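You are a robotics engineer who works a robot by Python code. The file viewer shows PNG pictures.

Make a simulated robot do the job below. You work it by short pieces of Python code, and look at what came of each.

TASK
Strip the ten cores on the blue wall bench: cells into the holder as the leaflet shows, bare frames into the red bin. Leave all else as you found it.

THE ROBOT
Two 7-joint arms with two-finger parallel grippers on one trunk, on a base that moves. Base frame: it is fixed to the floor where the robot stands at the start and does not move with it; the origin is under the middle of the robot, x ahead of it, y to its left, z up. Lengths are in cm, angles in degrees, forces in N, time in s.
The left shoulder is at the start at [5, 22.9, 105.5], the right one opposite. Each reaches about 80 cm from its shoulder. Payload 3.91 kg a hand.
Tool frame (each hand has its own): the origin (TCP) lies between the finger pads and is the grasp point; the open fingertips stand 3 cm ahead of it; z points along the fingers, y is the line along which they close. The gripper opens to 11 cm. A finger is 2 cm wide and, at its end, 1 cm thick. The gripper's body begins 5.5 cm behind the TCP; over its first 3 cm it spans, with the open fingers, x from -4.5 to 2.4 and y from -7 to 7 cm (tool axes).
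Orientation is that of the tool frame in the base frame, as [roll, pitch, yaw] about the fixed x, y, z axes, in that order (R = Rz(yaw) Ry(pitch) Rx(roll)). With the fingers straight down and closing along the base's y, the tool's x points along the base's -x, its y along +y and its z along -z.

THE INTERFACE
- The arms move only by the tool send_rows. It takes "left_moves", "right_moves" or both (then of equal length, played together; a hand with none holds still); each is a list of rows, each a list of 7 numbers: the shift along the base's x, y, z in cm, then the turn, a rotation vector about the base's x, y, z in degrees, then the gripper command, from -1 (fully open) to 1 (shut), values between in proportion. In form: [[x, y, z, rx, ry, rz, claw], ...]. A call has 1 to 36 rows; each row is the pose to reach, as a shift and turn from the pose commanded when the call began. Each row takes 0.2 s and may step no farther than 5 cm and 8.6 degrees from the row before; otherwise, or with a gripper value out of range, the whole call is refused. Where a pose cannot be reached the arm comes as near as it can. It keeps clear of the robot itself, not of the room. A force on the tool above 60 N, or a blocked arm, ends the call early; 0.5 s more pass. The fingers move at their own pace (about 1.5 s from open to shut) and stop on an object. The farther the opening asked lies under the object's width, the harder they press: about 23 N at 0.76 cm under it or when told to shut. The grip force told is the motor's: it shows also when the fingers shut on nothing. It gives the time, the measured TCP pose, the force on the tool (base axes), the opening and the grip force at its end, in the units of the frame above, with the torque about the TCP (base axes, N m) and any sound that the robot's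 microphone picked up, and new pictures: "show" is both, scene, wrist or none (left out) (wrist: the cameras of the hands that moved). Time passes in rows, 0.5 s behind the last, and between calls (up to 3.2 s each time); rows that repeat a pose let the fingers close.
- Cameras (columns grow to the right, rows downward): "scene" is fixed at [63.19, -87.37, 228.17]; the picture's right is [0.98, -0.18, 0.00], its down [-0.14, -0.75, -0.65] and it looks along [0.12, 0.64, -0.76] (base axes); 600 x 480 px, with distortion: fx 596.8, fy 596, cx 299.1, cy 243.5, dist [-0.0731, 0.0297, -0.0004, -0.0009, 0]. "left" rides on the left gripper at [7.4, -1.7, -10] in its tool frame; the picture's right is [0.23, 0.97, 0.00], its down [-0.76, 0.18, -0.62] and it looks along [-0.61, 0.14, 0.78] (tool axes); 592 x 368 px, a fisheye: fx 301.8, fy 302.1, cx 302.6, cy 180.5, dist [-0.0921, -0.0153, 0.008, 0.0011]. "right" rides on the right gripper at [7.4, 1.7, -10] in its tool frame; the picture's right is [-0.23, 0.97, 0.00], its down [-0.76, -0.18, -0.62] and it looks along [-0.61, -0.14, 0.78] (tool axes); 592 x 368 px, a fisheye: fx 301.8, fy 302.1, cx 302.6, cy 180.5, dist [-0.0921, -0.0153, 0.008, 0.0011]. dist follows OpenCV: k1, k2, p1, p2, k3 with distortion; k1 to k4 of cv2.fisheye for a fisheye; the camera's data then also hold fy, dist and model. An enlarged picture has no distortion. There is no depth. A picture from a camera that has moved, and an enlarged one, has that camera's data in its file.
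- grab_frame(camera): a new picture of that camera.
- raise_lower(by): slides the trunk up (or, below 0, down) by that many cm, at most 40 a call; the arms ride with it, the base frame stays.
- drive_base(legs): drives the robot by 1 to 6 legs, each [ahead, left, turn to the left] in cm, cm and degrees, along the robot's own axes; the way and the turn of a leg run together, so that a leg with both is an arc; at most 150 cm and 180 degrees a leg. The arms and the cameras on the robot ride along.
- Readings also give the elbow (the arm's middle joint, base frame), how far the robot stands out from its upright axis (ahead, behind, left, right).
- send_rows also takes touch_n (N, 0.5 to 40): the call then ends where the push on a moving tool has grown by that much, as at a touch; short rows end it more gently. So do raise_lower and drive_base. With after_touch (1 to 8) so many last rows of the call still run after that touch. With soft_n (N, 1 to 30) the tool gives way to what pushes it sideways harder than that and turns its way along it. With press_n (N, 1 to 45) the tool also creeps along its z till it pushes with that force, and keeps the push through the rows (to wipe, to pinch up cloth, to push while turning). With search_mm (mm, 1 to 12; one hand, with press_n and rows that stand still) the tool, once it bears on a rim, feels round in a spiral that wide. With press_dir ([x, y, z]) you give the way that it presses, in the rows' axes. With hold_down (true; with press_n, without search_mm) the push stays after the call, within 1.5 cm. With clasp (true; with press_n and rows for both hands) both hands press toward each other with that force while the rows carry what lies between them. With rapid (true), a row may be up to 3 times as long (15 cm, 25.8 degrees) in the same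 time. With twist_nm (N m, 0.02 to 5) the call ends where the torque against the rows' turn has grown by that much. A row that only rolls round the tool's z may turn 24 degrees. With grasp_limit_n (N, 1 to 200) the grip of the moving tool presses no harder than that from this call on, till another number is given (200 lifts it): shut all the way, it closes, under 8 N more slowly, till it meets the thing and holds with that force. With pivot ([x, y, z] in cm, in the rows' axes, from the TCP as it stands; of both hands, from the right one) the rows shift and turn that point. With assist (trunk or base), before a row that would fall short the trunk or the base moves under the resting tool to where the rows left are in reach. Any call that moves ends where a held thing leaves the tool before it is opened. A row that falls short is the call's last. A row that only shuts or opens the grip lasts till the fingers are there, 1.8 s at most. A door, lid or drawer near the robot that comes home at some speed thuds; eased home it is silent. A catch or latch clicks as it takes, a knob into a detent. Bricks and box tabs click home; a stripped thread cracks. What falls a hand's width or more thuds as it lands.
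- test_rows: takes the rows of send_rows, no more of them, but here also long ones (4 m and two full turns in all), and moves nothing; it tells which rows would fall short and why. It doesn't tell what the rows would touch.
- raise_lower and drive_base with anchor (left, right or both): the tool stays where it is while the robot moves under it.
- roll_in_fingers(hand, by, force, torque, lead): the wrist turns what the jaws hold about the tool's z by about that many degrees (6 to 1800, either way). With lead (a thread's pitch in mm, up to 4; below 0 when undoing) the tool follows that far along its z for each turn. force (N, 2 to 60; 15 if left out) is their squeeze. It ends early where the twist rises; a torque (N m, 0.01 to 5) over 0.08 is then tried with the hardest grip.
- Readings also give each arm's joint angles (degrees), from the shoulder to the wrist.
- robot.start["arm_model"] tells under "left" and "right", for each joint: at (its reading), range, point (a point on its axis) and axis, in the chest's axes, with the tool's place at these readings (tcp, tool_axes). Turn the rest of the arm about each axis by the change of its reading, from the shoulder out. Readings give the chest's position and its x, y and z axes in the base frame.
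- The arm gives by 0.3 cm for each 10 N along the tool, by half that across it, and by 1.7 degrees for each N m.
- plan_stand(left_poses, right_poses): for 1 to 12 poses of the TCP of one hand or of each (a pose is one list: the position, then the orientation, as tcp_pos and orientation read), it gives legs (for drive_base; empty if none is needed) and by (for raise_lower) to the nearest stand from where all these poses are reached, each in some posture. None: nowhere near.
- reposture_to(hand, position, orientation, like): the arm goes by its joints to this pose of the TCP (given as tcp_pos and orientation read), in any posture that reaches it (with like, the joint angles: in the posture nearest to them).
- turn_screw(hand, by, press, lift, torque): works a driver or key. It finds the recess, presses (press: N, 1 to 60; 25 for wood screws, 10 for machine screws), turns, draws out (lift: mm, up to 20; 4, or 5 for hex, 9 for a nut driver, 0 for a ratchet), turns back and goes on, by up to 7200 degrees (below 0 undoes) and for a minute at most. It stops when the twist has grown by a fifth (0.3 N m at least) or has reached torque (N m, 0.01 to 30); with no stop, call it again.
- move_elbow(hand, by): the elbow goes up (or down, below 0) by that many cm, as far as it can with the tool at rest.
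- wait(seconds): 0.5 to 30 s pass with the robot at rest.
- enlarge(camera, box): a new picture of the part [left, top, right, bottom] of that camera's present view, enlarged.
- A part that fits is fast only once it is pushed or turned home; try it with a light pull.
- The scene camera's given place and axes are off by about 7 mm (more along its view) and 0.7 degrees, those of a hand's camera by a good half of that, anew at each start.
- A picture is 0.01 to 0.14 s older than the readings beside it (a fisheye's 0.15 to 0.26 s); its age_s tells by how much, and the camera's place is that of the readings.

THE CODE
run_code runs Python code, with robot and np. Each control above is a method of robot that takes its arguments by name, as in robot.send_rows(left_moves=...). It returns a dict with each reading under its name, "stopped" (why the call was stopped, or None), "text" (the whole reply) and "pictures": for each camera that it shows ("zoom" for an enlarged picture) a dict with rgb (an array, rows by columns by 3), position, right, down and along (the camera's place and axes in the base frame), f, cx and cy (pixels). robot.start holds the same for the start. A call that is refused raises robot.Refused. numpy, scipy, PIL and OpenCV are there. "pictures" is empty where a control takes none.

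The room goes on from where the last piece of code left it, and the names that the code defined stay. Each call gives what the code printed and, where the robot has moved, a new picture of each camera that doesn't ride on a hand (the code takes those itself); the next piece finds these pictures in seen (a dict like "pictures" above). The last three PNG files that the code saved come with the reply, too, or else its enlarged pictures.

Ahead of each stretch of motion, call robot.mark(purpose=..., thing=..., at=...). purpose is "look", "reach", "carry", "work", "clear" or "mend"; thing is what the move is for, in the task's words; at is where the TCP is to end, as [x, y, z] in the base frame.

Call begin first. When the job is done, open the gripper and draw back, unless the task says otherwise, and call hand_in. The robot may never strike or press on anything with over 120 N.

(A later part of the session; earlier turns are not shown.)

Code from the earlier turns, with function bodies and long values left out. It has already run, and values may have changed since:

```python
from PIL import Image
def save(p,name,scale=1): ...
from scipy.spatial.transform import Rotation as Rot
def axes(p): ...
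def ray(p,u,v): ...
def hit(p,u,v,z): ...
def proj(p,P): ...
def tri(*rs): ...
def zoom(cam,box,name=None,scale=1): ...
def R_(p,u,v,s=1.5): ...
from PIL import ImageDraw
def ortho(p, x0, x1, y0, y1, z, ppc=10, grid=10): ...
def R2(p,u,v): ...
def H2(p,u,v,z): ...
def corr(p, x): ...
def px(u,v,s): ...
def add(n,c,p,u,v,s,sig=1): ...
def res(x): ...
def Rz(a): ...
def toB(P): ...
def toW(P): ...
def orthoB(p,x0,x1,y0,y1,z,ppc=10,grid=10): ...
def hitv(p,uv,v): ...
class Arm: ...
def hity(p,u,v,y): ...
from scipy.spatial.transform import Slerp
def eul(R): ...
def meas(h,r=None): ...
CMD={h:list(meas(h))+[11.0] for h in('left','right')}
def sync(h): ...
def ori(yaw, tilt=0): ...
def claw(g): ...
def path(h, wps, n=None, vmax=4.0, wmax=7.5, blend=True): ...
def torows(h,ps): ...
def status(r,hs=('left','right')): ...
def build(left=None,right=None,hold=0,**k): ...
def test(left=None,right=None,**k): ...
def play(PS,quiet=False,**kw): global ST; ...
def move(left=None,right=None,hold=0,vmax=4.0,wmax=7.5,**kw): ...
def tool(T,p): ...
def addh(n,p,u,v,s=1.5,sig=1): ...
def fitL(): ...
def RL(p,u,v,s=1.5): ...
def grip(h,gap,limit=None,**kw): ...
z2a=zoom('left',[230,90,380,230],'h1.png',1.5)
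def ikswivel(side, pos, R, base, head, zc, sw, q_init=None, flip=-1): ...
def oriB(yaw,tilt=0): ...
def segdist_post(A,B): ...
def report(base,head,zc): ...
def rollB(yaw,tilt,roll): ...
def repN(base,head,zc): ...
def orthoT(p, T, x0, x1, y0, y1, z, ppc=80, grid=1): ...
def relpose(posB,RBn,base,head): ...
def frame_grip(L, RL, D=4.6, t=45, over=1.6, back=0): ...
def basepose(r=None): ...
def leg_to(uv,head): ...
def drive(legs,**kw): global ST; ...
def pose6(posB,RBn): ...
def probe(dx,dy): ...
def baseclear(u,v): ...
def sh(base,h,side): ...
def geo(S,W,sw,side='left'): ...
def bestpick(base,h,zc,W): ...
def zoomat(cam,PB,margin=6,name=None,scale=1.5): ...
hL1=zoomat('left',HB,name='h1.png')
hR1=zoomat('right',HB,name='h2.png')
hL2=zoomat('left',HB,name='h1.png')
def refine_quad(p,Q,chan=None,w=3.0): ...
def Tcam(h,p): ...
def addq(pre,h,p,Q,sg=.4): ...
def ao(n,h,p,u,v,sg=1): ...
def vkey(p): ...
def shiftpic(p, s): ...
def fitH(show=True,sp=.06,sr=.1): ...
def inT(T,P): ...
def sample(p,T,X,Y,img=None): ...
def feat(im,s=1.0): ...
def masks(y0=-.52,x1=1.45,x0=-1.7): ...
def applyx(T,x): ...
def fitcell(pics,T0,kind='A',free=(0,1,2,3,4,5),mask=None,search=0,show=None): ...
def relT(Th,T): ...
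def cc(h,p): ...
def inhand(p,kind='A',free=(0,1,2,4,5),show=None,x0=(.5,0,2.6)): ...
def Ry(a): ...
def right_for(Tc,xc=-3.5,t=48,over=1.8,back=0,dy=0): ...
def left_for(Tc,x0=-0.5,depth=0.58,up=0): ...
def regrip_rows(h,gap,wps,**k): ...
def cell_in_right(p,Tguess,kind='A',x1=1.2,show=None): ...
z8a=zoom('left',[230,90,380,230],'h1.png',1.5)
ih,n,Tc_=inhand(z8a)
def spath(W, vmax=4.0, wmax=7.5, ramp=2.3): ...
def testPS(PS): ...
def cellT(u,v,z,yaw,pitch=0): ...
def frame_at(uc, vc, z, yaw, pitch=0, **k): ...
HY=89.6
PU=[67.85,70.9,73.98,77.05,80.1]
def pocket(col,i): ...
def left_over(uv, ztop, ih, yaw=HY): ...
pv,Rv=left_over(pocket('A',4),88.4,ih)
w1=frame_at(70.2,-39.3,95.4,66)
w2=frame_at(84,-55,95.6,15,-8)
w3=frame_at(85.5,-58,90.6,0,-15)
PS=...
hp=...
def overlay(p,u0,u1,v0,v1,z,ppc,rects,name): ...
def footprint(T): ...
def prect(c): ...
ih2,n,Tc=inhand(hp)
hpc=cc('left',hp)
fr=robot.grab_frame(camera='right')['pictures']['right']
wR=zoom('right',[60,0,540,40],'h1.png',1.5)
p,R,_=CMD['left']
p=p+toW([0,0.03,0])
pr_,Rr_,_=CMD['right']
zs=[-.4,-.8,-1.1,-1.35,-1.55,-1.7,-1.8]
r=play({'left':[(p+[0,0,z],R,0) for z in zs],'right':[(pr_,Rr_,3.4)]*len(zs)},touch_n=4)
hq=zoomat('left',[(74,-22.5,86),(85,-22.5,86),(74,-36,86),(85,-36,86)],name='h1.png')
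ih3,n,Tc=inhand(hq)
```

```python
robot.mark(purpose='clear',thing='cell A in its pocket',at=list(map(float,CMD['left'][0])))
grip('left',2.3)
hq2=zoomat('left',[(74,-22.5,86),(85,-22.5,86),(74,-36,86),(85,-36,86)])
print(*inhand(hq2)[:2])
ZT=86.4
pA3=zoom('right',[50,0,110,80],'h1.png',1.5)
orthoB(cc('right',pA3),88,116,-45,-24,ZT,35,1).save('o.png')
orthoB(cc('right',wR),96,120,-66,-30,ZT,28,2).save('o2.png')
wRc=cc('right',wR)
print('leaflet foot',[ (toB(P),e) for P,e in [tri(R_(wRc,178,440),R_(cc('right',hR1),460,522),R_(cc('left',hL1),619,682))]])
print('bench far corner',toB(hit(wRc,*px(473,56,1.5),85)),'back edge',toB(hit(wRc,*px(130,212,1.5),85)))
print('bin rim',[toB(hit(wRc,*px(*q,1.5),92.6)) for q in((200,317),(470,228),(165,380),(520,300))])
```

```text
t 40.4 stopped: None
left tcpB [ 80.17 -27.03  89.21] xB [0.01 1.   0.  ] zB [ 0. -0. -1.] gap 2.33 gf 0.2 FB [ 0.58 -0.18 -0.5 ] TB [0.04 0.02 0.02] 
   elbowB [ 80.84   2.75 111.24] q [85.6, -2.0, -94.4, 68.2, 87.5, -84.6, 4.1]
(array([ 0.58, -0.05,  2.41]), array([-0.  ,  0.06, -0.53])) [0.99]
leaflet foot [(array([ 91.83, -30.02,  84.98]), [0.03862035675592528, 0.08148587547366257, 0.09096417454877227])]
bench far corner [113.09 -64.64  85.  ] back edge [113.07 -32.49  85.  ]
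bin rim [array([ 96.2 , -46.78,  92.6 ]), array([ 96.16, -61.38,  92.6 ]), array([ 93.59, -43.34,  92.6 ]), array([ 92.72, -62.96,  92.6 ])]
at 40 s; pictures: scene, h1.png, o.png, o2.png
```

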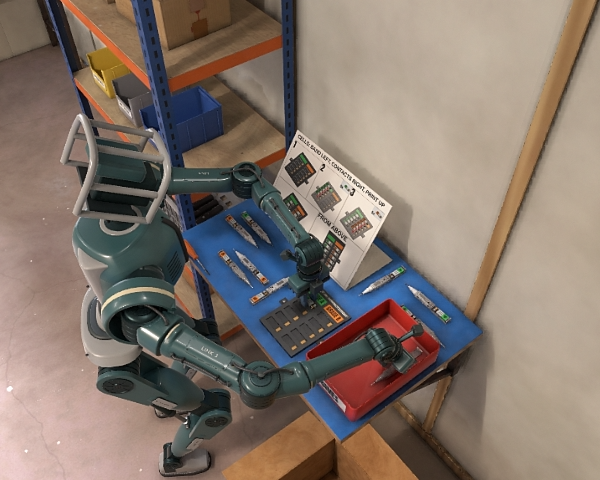

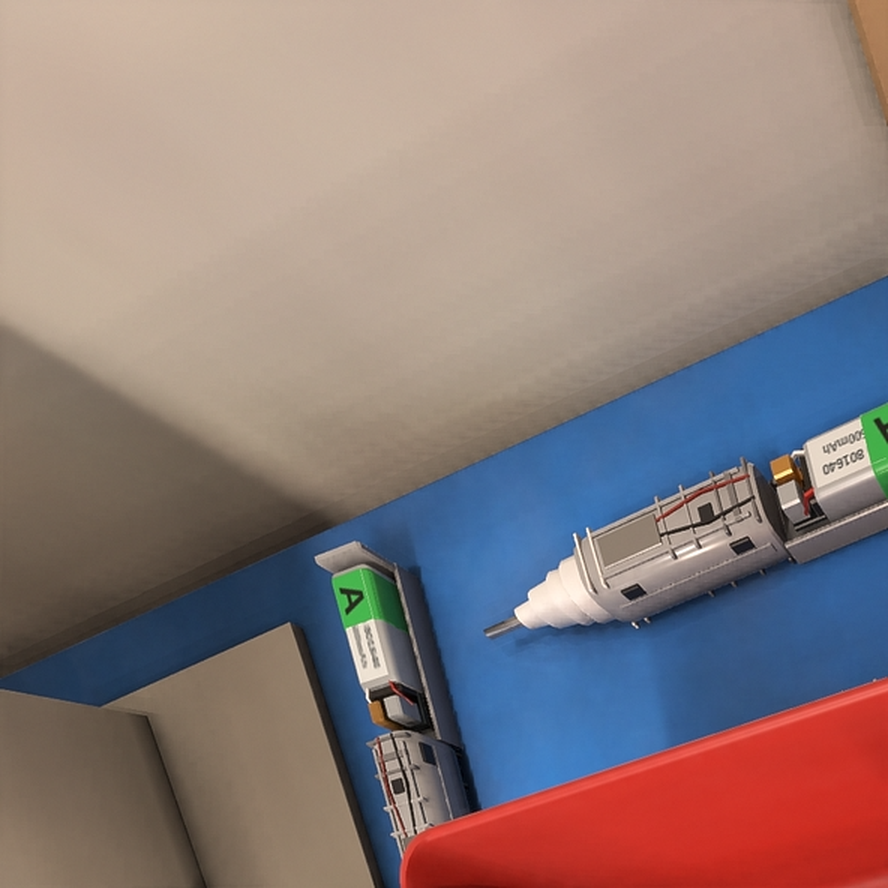

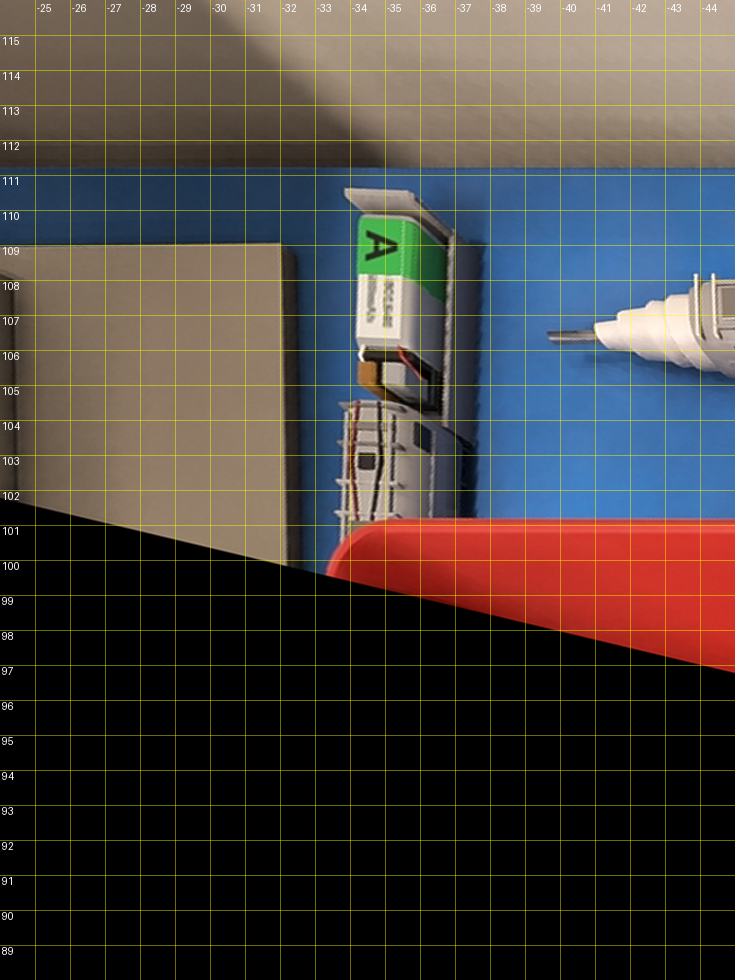

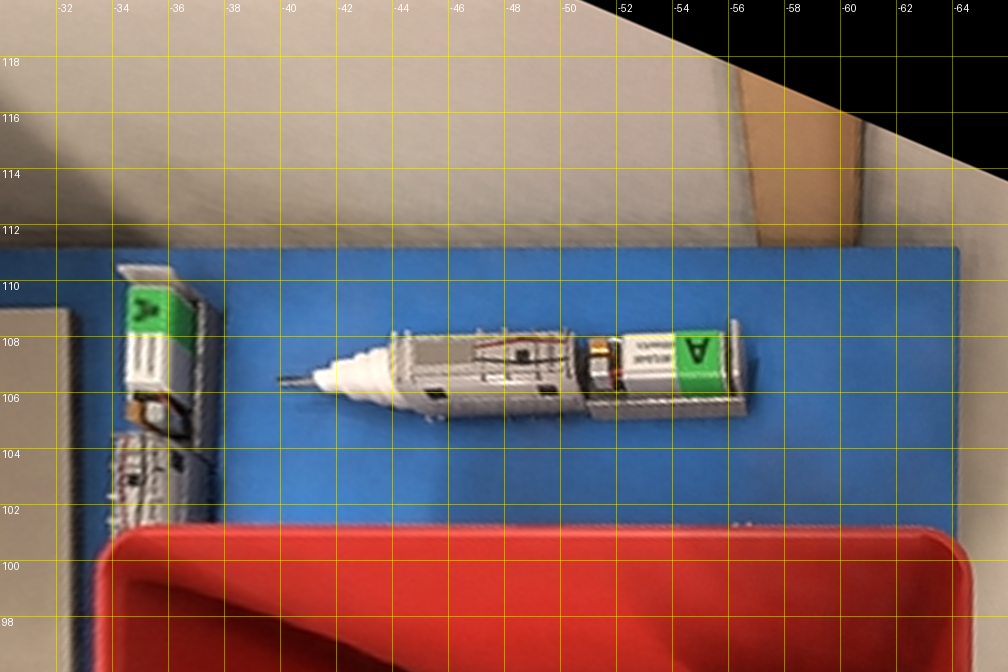

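```python
for p_,h_,q in((hR1,'right',(888,112)),(hR1,'right',(700,297)),(wR,'right',(0,415))): print('leaflet edge',hitv(cc(h_,p_),px(*q,1.5),-30.0))
TA3=cellT(108.0,-34.7,ZT,-2.5)
gA3=right_for(TA3,xc=-8.3,over=-0.25);pre=right_for(TA3,xc=-8.3,over=-0.25,back=4.5)
def corners(P,h='right'):
    return np.array([toB(tool(P,q)) for q in[(2.4,-7,-5.5),(2.4,7,-5.5),(-2.3,-7,-5.5),(-2.3,7,-5.5),(-4.5,0,-5.5),(0,0,3),(7.7,1.7 if h=='right' else -1.7,-10.6)]])
print(corners(gA3))
p,R,_=CMD['left'];pr_,Rr_,_=CMD['right']
LW=(toW([76,-20,101]),ori(75))
PS=spath({'left':[(p+[0,0,3],None,2.3),(toW([78,-24,98]),ori(82),2.6),(*LW,3.0),(None,None,None)],
          'right':[(pr_+toW([-1.5,0,7]),None,3.4),(toW([90,-45,97.5]),pre[1],None),(pre[0]+toW([-1.5,0,4.5]),pre[1],None),(*pre,3.2)]})
if testPS(PS):
    robot.mark(purpose='reach',thing='A core beside the leaflet',at=list(map(float,pre[0])))
    play(PS)
    pA3=zoomat('right',[(111,-31,86),(111,-38,86),(97,-31,86),(97,-38,86)],name='h1.png')
    T,n=fitcell([cc('right',pA3)],TA3,free=(0,1,5),search=1,show='o.png');print(toB(T[0]),relT(TA3,T),n)
    zoom('scene',[250,250,450,420],'h2.png',1.5)
```

```text
leaflet edge [ 94.62 -30.    96.67]
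leaflet edge [ 94.29 -30.    92.89]
leaflet edge [ 94.23 -30.    92.77]
[[ 95.12 -27.13  93.44]
 [ 94.51 -41.12  93.44]
 [ 91.98 -26.99  89.95]
 [ 91.37 -40.98  89.95]
 [ 90.2  -33.92  88.31]
 [ 99.52 -34.33  85.97]
 [ 94.5  -35.81 100.79]]
11 rows: every row is in reach
t 43.3 stopped: None
left tcpB [ 75.83 -19.99 101.14] xB [ 0.26  0.97 -0.  ] zB [-0. -0. -1.] gap 2.96 gf 0.0 FB [ 0.94 -0.13  0.4 ] TB [-0.04  0.05 -0.04] 
   elbowB [ 83.41   8.91 117.1 ] q [95.9, 10.6, -85.8, 93.8, 96.4, -94.8, 3.3]
right tcpB [ 93.9  -34.1   91.08] xB [ 0.67 -0.03  0.74] zB [ 0.74 -0.04 -0.67] gap 3.16 gf 0.0 FB [-1.12 -0.23 -0.5 ] TB [0.01 0.   0.02] 
   elbowB [ 53.71 -47.62 107.74] q [76.9, 31.0, -89.6, 86.8, -136.6, 46.7, 51.1]
[108.16 -34.58  86.4 ] (array([ 0.15, -0.13,  0.  ]), array([ 0.  ,  0.  , -0.86])) [0.83]
at 43 s; pictures: scene, h1.png, o.png, h2.png
```

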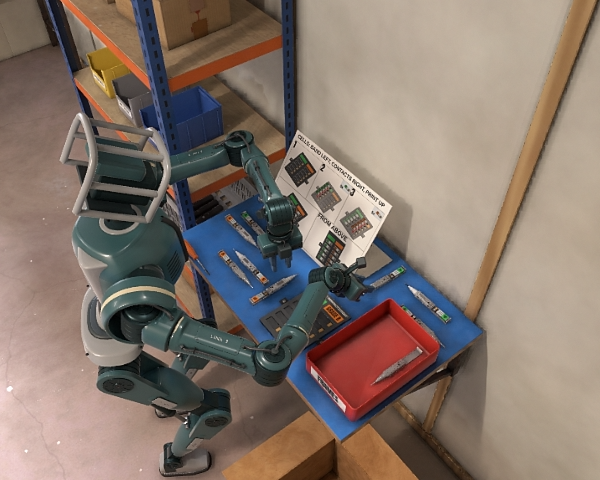

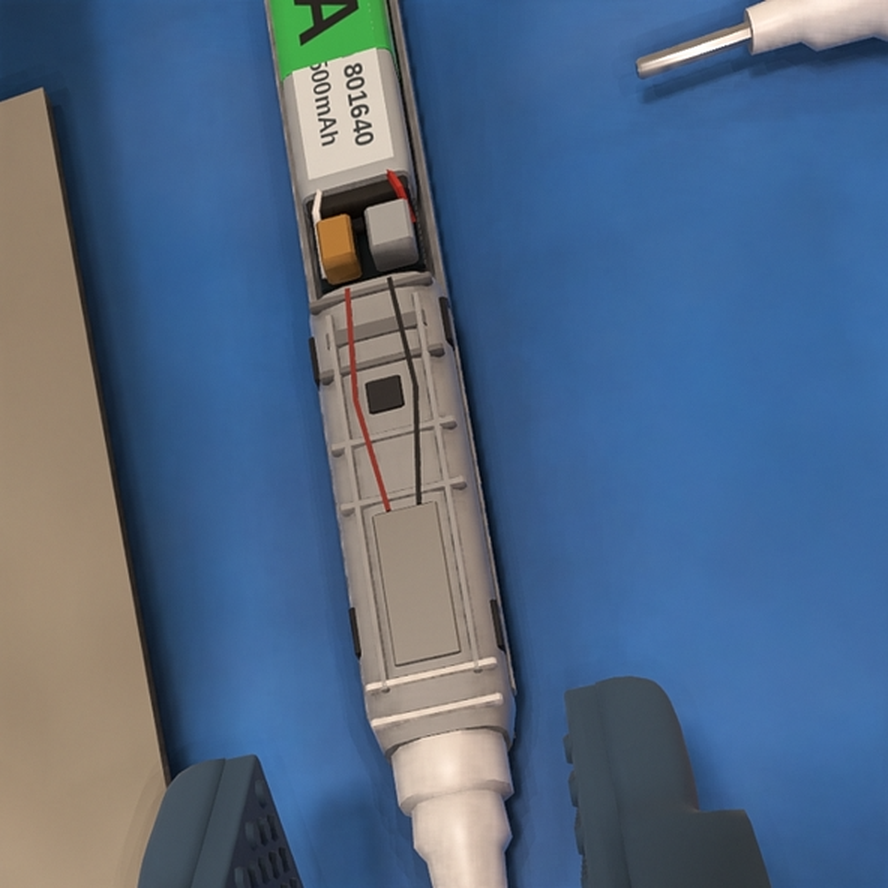

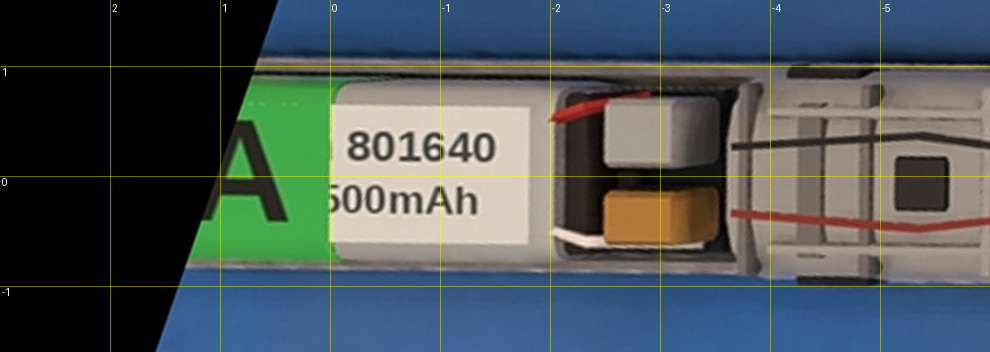

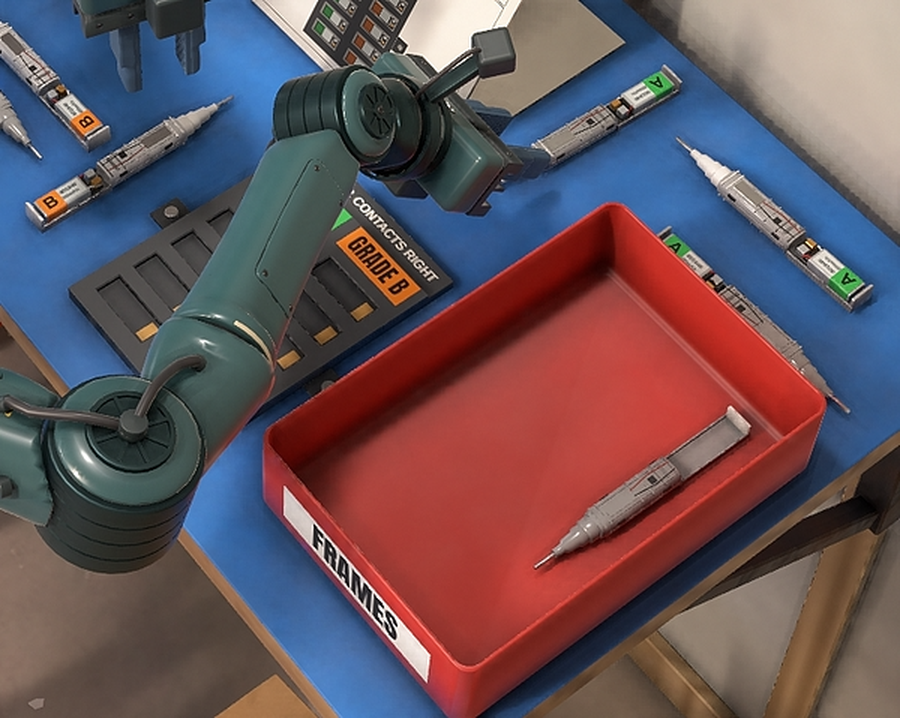

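```python
wR2=zoom('right',[60,0,540,40])
def drawline(p,PB,name,scale=1.5):
    im=Image.fromarray(p['rgb']).resize((int(p['rgb'].shape[1]*scale),int(p['rgb'].shape[0]*scale)),Image.LANCZOS);d=ImageDraw.Draw(im)
    for P in PB:
        q=(proj(p,toW(P))[0]+.5)*scale;d.ellipse([q[0]-2,q[1]-2,q[0]+2,q[1]+2],fill='lime')
    im.save(name)
E=[(91.8+.54*dz,-30,85+dz) for dz in np.arange(0,16,1.)]
drawline(cc('right',wR2),E,'h1.png');drawline(cc('right',wR),E,'h2.png');drawline(cc('right',hR1),E,'h3.png')
```

```text
at 43 s; pictures: h1.png, h2.png, h3.png
```

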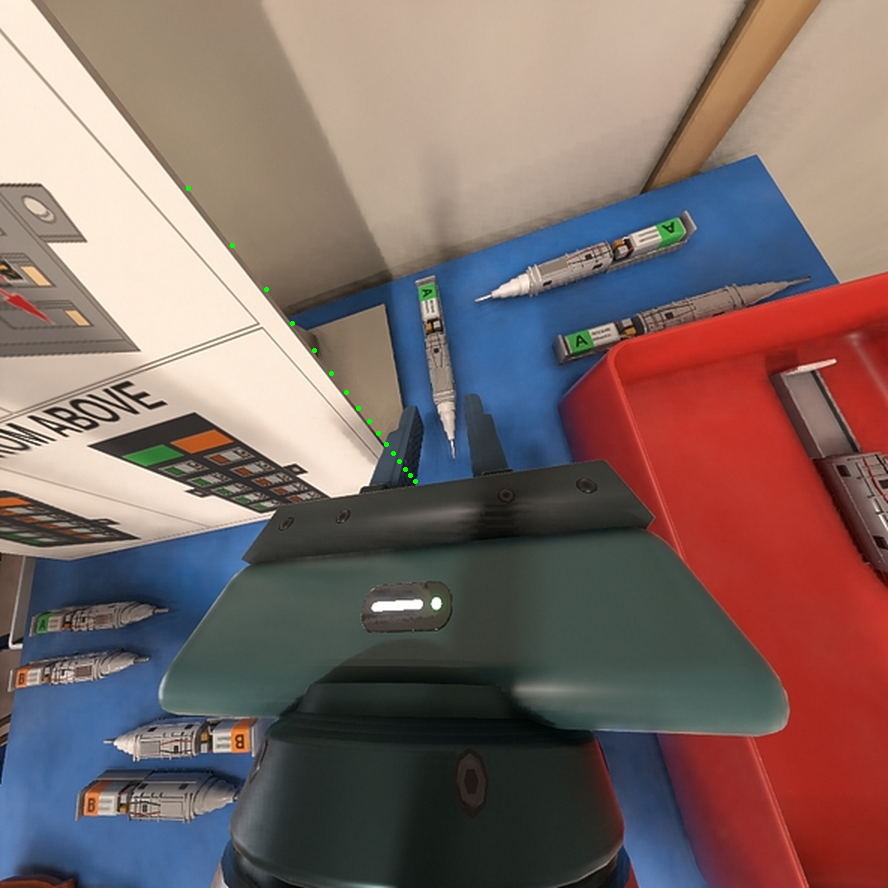

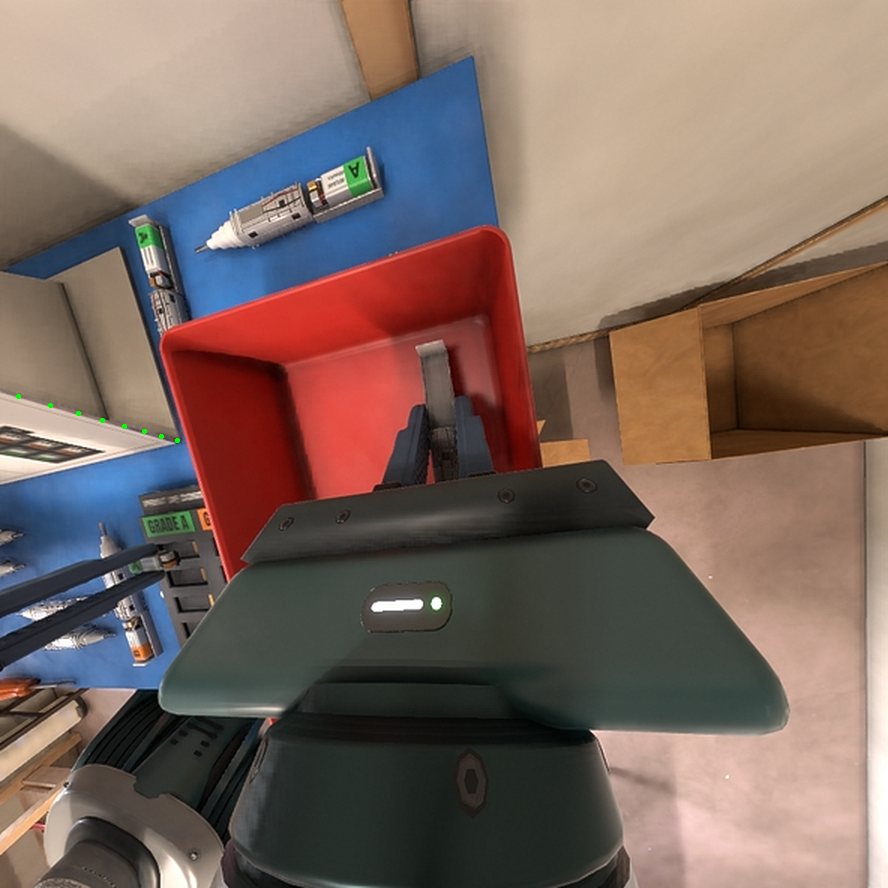

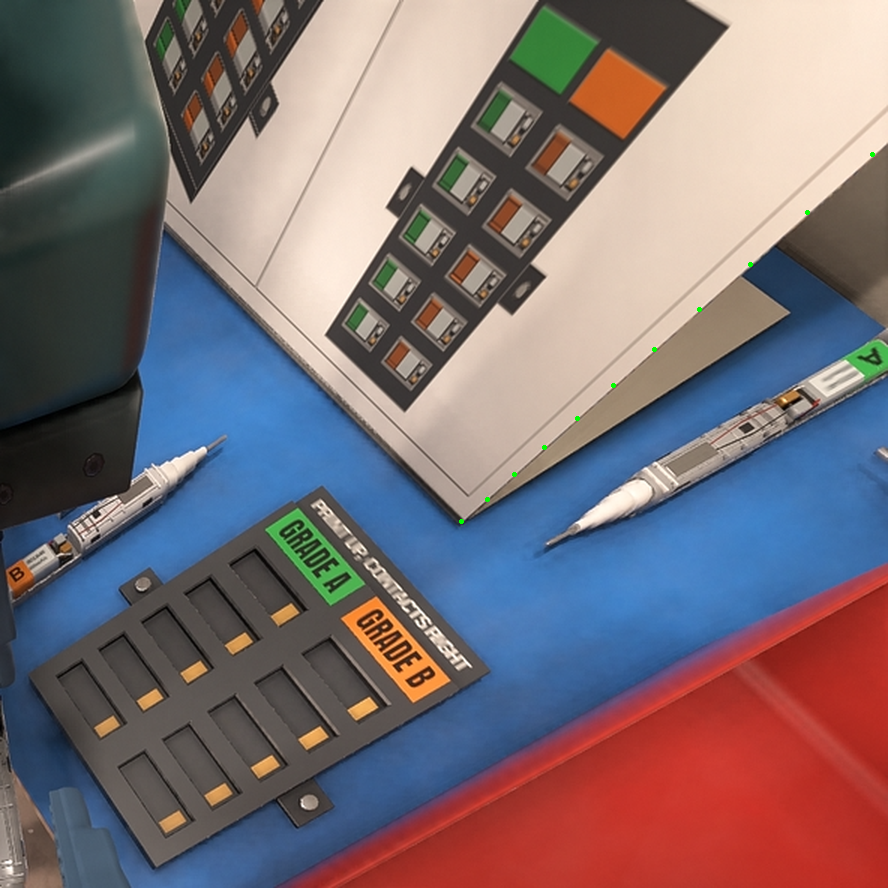

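```python
c1=toB(hit(cc('right',pA3),*px(428,660,1.5),86.5));print(c1,toB(T[0]))
d=toB(T[0])-c1;yaw=np.degrees(np.arctan2(d[1],d[0]));print(yaw)
TA3=(T[0],ori(yaw))
gA3=right_for(TA3,xc=-8.4,t=52,over=-0.25);print(corners(gA3))
robot.mark(purpose='reach',thing='A core beside the leaflet',at=list(map(float,gA3[0])))
r=play(spath({'right':[(*gA3,3.0)]},vmax=1.2),touch_n=4)
if not r['stopped']: grip('right',0,200)
pA3b=zoomat('right',[(111,-31,86),(111,-38,86),(97,-31,86),(97,-38,86)],name='h1.png')
```

```text
[ 98.82 -34.22  86.5 ] [108.16 -34.58  86.4 ]
-2.1949853800953787
[[ 94.62 -27.06  93.08]
 [ 94.08 -41.05  93.08]
 [ 91.73 -26.95  89.37]
 [ 91.19 -40.94  89.37]
 [ 90.11 -33.89  87.64]
 [ 99.57 -34.25  85.95]
 [ 93.53 -35.72 100.39]]
t 45.6 stopped: None
right tcpB [ 97.23 -34.25  87.97] xB [ 0.61 -0.03  0.79] zB [ 0.79 -0.03 -0.61] gap 3.07 gf 0.0 FB [0.13 0.05 0.  ] TB [0.04 0.01 0.  ] 
   elbowB [ 55.23 -45.72 105.4 ] q [72.5, 25.8, -89.0, 76.4, -142.3, 38.4, 51.2]
t 46.1 stopped: None
right tcpB [ 97.23 -34.27  87.96] xB [ 0.61 -0.03  0.79] zB [ 0.79 -0.03 -0.61] gap 1.91 gf 22.7 FB [-0.81  0.18 -0.2 ] TB [-0.05 -0.01 -0.01] 
   elbowB [ 55.23 -45.72 105.4 ] q [72.5, 25.8, -89.0, 76.3, -142.3, 38.4, 51.2]
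at 46 s; pictures: scene, h1.png
```

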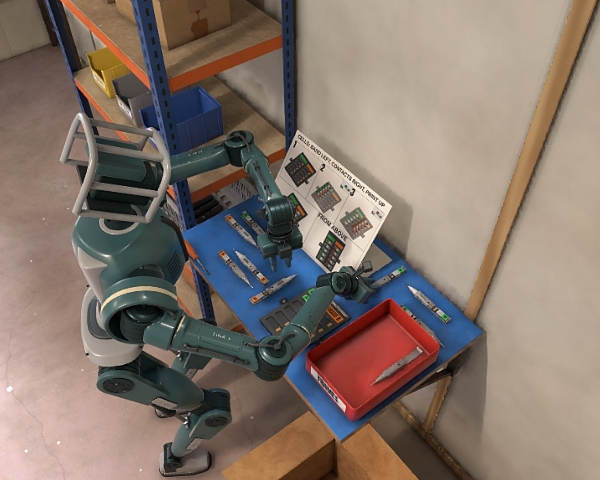

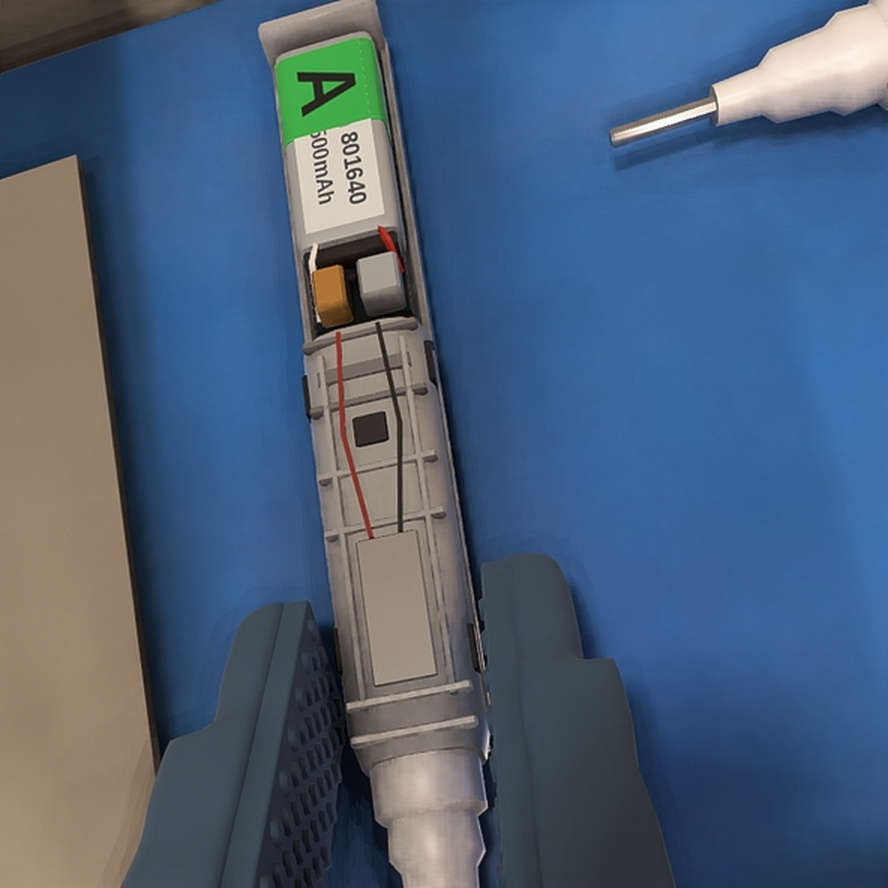

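```python
T,n=fitcell([cc('right',pA3b)],TA3,free=(0,1,5),search=.5);print(toB(T[0]),n)
relA=relT(Tcam('right',pA3b),T);print(relA)
def right_from_cell(Tc,rel):
    R=Tc[1]@Rot.from_rotvec(np.radians(rel[1])).as_matrix().T
    return Tc[0]-R@rel[0],R
SC=cellT(77,-27,94.8,68)
w1=right_from_cell(cellT(104.5,-34.5,90.5,-2),relA);w2=right_from_cell(cellT(92,-34,95.3,8),relA);w3=right_from_cell(SC,relA)
hov=left_for(SC,x0=-.45,up=2.6)
PS=spath({'right':[(*w1,None),(*w2,None),(*w3,None)],'left':[(None,None,None),(None,None,None),(*hov,2.8)]},vmax=3.5)
if testPS(PS):
    robot.mark(purpose='carry',thing='second A core to the working place',at=list(map(float,w3[0])))
    play(PS)
    z9=zoom('left',[235,70,375,210],'h1.png',1.5)
    print(*inhand(z9,x0=(.45,0,5.0),show='o.png')[:2])
    print('by the readings',relT(Tcam('left',z9),applyx(meas('right'),np.r_[relA[0],relA[1]])))
```

```text
[108.13 -34.64  86.4 ] [0.91]
(array([ 5.59, -0.08,  9.71]), array([  0.01, -52.02,  -0.52]))
15 rows: every row is in reach
t 49.6 stopped: None
right tcpB [ 72.78 -37.33  96.66] xB [0.24 0.56 0.79] zB [ 0.3   0.73 -0.61] gap 1.91 gf 22.8 FB [-0.09  0.72  0.1 ] TB [-0.09  0.03 -0.02] 
   elbowB [ 37.16 -54.55 110.84] q [79.1, 64.8, -85.4, 98.8, -46.0, 62.1, -72.5]
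left tcpB [ 76.83 -27.51  99.74] xB [0.37 0.93 0.  ] zB [-0.  0. -1.] gap 2.87 gf 0.0 FB [-1.52 -0.36 -0.2 ] TB [-0.03  0.    0.  ] 
   elbowB [ 80.27   2.54 116.24] q [95.0, -3.2, -86.5, 72.7, 94.0, -94.6, -11.2]
(array([0.49, 0.02, 4.53]), array([0.  , 0.8 , 0.39])) [0.99]
by the readings (array([0.53, 0.04, 4.7 ]), array([-0.15,  0.45,  0.38]))
at 50 s; pictures: scene, h1.png, o.png
```

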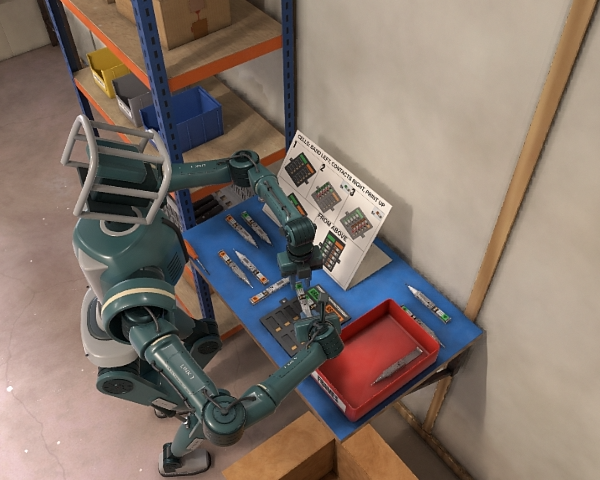

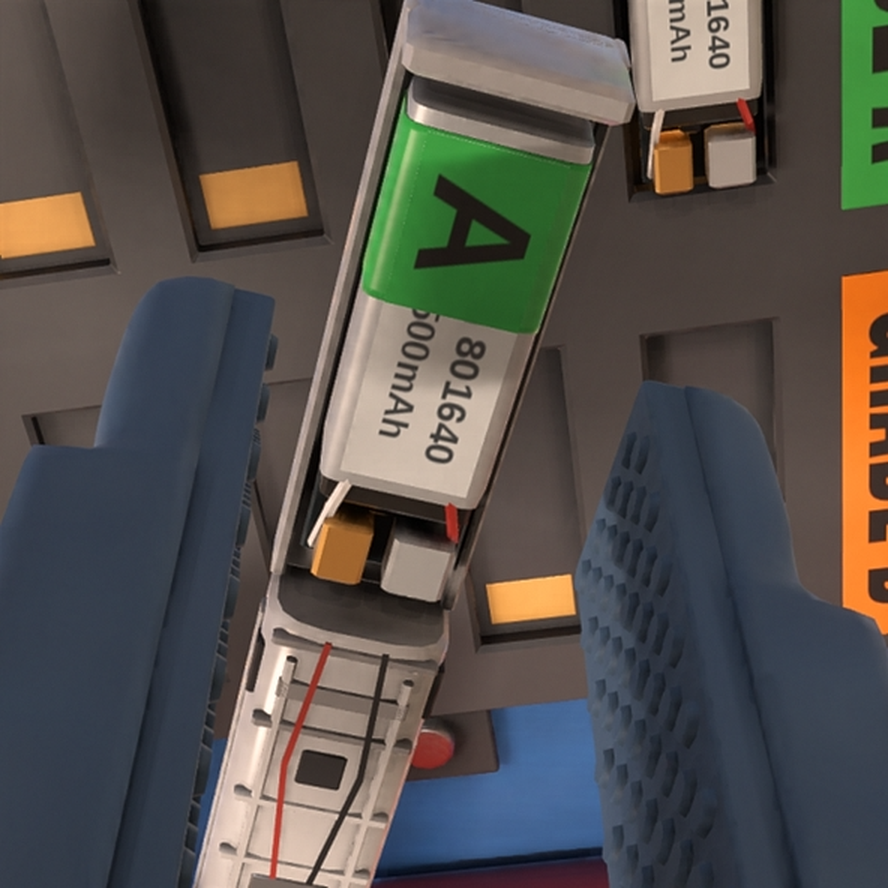

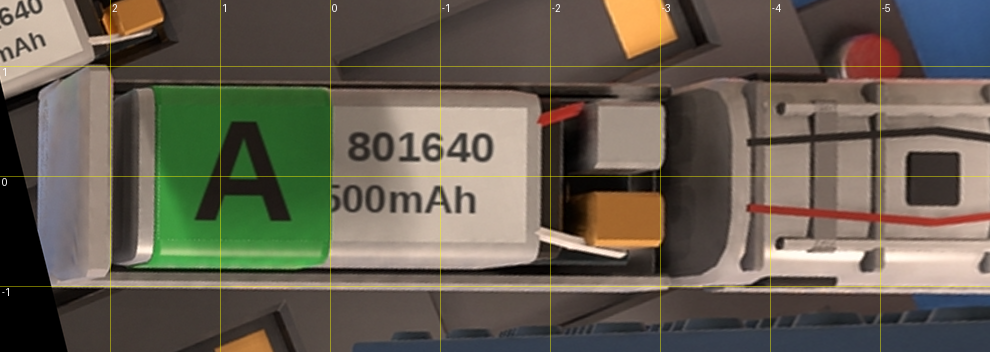

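```python
IH=np.array([.48,-.04,2.48])
def left_down(rel,gap=2.5,useyaw=True):
    p,R,_=CMD['left'];R2=R@Rz(rel[1][2]+.4) if useyaw else R
    return p+R@rel[0]-R2@IH,R2,gap
rel=inhand(z9,x0=(.45,0,4.6))[0]
w=left_down(rel)
robot.mark(purpose='reach',thing='cell of the second A core',at=list(map(float,w[0])))
PS=spath({'left':[w]},vmax=1.2);PS['left'].append((w[0],w[1],0))
r=play(PS,grasp_limit_n=200)
z10=zoom('left',[230,90,380,230],'h1.png',1.5);ih,n,_=inhand(z10);print(ih,n)
```

```text
t 51.2 stopped: None
left tcpB [ 76.83 -27.36  97.8 ] xB [0.38 0.92 0.  ] zB [-0.  0. -1.] gap 1.58 gf 22.9 FB [ 1.57 -0.66  0.1 ] TB [ 0.01 -0.04 -0.02] 
   elbowB [ 80.51   2.21 115.65] q [93.4, -2.9, -88.6, 73.3, 93.0, -92.2, -11.9]
(array([ 0.33, -0.03,  2.91]), array([ 0.  , -1.78, -0.37])) [0.96]
at 51 s; pictures: scene, h1.png
```

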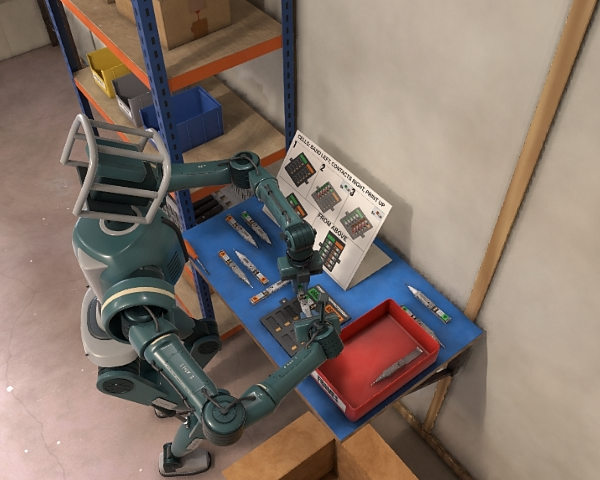

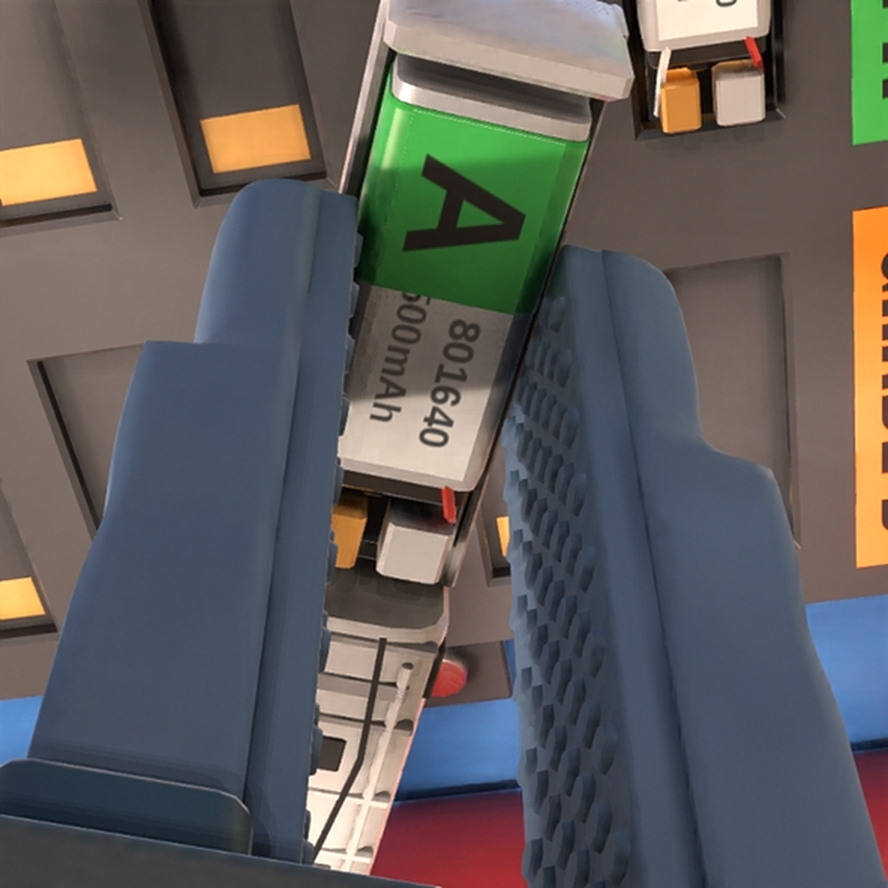

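```python
zr10=zoomat('right',[toB(tool(SC,q)) for q in[(2.5,2,0),(2.5,-2,0),(-4,2,0),(-4,-2,0)]],name='h1.png')
a=cell_in_right(zr10,inhand(z10)[2],x1=1.4,show='o.png');print(a[:2],relA)
Th=Tcam('left',z10)
for pit in (0,-1,-2):
    T,n=fitcell([cc('left',z10)],(tool(Th,[.4,0,2.7]),Th[1]@Ry(pit)),'A',(0,1,2,5),masks(-.35),search=.3);print(pit,relT(Th,T),n)
Th=Tcam('left',z9)
T,n=fitcell([cc('left',z9)],(tool(Th,[.4,0,4.6]),Th[1]),'A',(0,1,2,5),masks(-.35),search=.3);print(relT(Th,T),n)
```

```text
((array([5.59, 0.03, 9.44]), array([ -0.09, -51.58,  -0.36])), array([0.96])) (array([ 5.59, -0.08,  9.71]), array([  0.01, -52.02,  -0.52]))
0 (array([ 0.43, -0.05,  2.72]), array([-0.  , -0.  , -0.54])) [0.96]
-1 (array([ 0.37, -0.04,  2.82]), array([ 0.  , -1.  , -0.44])) [0.96]
-2 (array([ 0.32, -0.02,  2.93]), array([ 0.01, -2.  , -0.35])) [0.96]
(array([0.45, 0.03, 4.63]), array([ 0.  , -0.  ,  0.47])) [0.99]
at 51 s; pictures: h1.png, o.png
```

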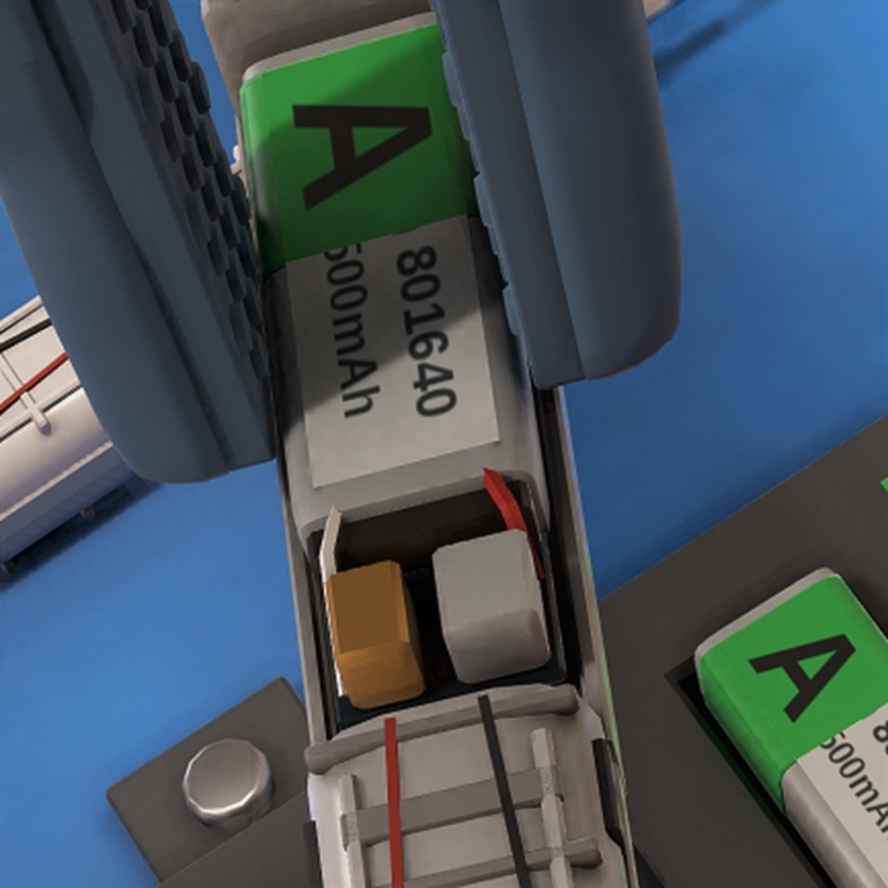

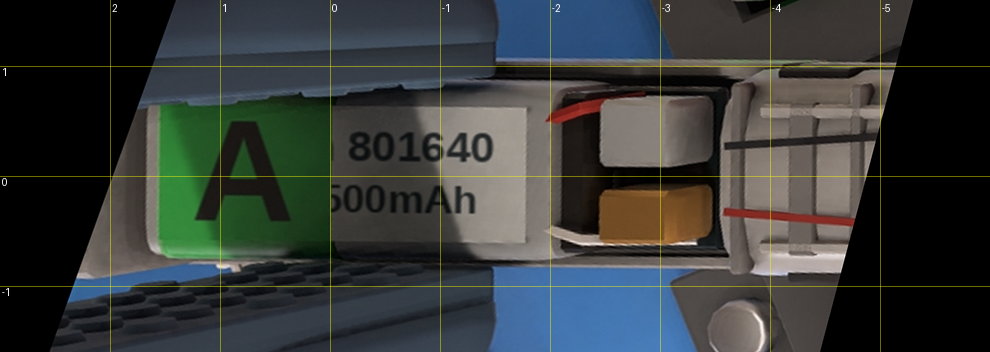

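```python
def inhand0(p,kind='A',x0=(.48,0,2.5),show=None,search=.5):
    Th=Tcam('left',p);T,n=fitcell([cc('left',p)],(tool(Th,x0),Th[1]),kind,(0,1,2,5),masks(-.35),search=search,show=show)
    return relT(Th,T),n,T
for p_ in (z2a,z8a,hp,hq): print(*inhand0(p_)[:2])
IH=np.array([.5,-.04,2.42])
rel=inhand0(z10)[0]
w=left_down(rel,2.1,False)
robot.mark(purpose='mend',thing='grip the cell deeper',at=list(map(float,w[0])))
p,R,_=CMD['left']
r=play({'left':[(p,R,2.1),w,w,w,(w[0],w[1],0)]},grasp_limit_n=200)
z10=zoom('left',[230,90,380,230]);ih,n,_=inhand0(z10);print(ih,n)
```

```text
(array([ 0.4 , -0.05,  2.56]), array([-0.  ,  0.  , -0.23])) [0.99]
(array([ 0.53, -0.05,  2.43]), array([ 0.  , -0.  , -0.49])) [0.96]
(array([ 0.53, -0.05,  2.43]), array([-0.  , -0.  , -0.42])) [0.98]
(array([ 0.53, -0.05,  2.43]), array([-0.  , -0.  , -0.41])) [0.98]
t 52.7 stopped: None
left tcpB [ 76.75 -27.49  97.52] xB [0.38 0.92 0.  ] zB [-0.  0. -1.] gap 1.58 gf 23.4 FB [ 0.59 -0.85  0.1 ] TB [-0.01 -0.03 -0.02] 
   elbowB [ 80.47   2.05 115.18] q [93.2, -3.1, -88.7, 73.1, 92.8, -92.1, -11.8]
(array([ 0.54, -0.05,  2.46]), array([ 0.  , -0.  , -0.46])) [0.96]
at 53 s; pictures: scene, 169_zoom.png
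```

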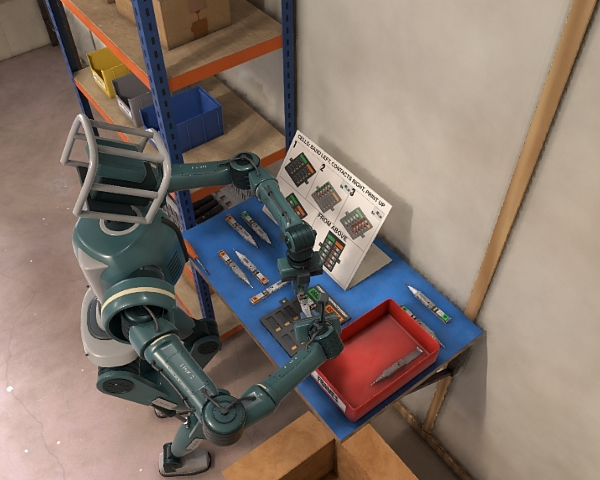

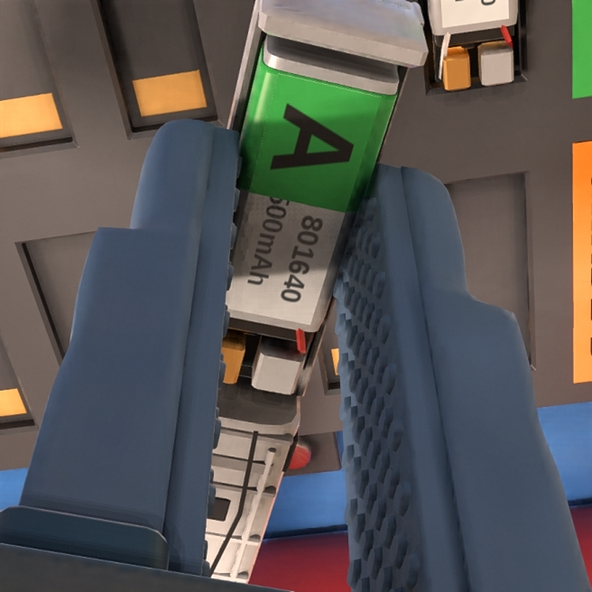

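```python
def cell_by_left(ih): 
    p,R,_=CMD['left'];return p+R@np.array([ih[0][0],0,ih[0][2]+.03]),R
def right_check(kind='A',name=None):
    Tc=cell_by_left(ih)
    z=zoomat('right',[toB(tool(Tc,q)) for q in[(2,2.2,0),(2,-2.2,0),(-6,2.2,0),(-6,-2.2,0)]],name=name)
    T,n=fitcell([cc('right',z)],Tc,kind,mask=masks(x1=.6),search=.6,free=(0,1,2,5))
    rel=relT(Tcam('right',z),T);print('cell in right',rel,n);return rel,n
Tc=cell_by_left(ih);pr,Rr=right_for(Tc)
p,R,_=CMD['right'];print('dy',inT((p,R),pr))
pr=pr-R[:,1]*inT((p,R),pr)[1]
robot.mark(purpose='reach',thing='cradle of the second A core',at=list(map(float,pr)))
play({'right':regrip_rows('right',3.0,[(pr,Rr,None)],vmax=2.2,wmax=5)})
rr,n=right_check(name='h1.png')
```

```text
dy [ 3.22 -0.06  6.03]
t 54.6 stopped: None
right tcpB [ 75.32 -30.97  95.31] xB [0.26 0.61 0.74] zB [ 0.29  0.69 -0.67] gap 3.01 gf 0.1 FB [ 0.09 -0.04  0.4 ] TB [-0.   -0.01  0.03] 
   elbowB [ 41.61 -53.82 110.82] q [80.8, 56.9, -88.3, 103.6, -56.4, 54.4, -59.2]
cell in right (array([ 2.47, -0.04,  3.68]), array([  0.93, -48.02,  -2.36])) [0.42]
at 55 s; pictures: scene, h1.png
```

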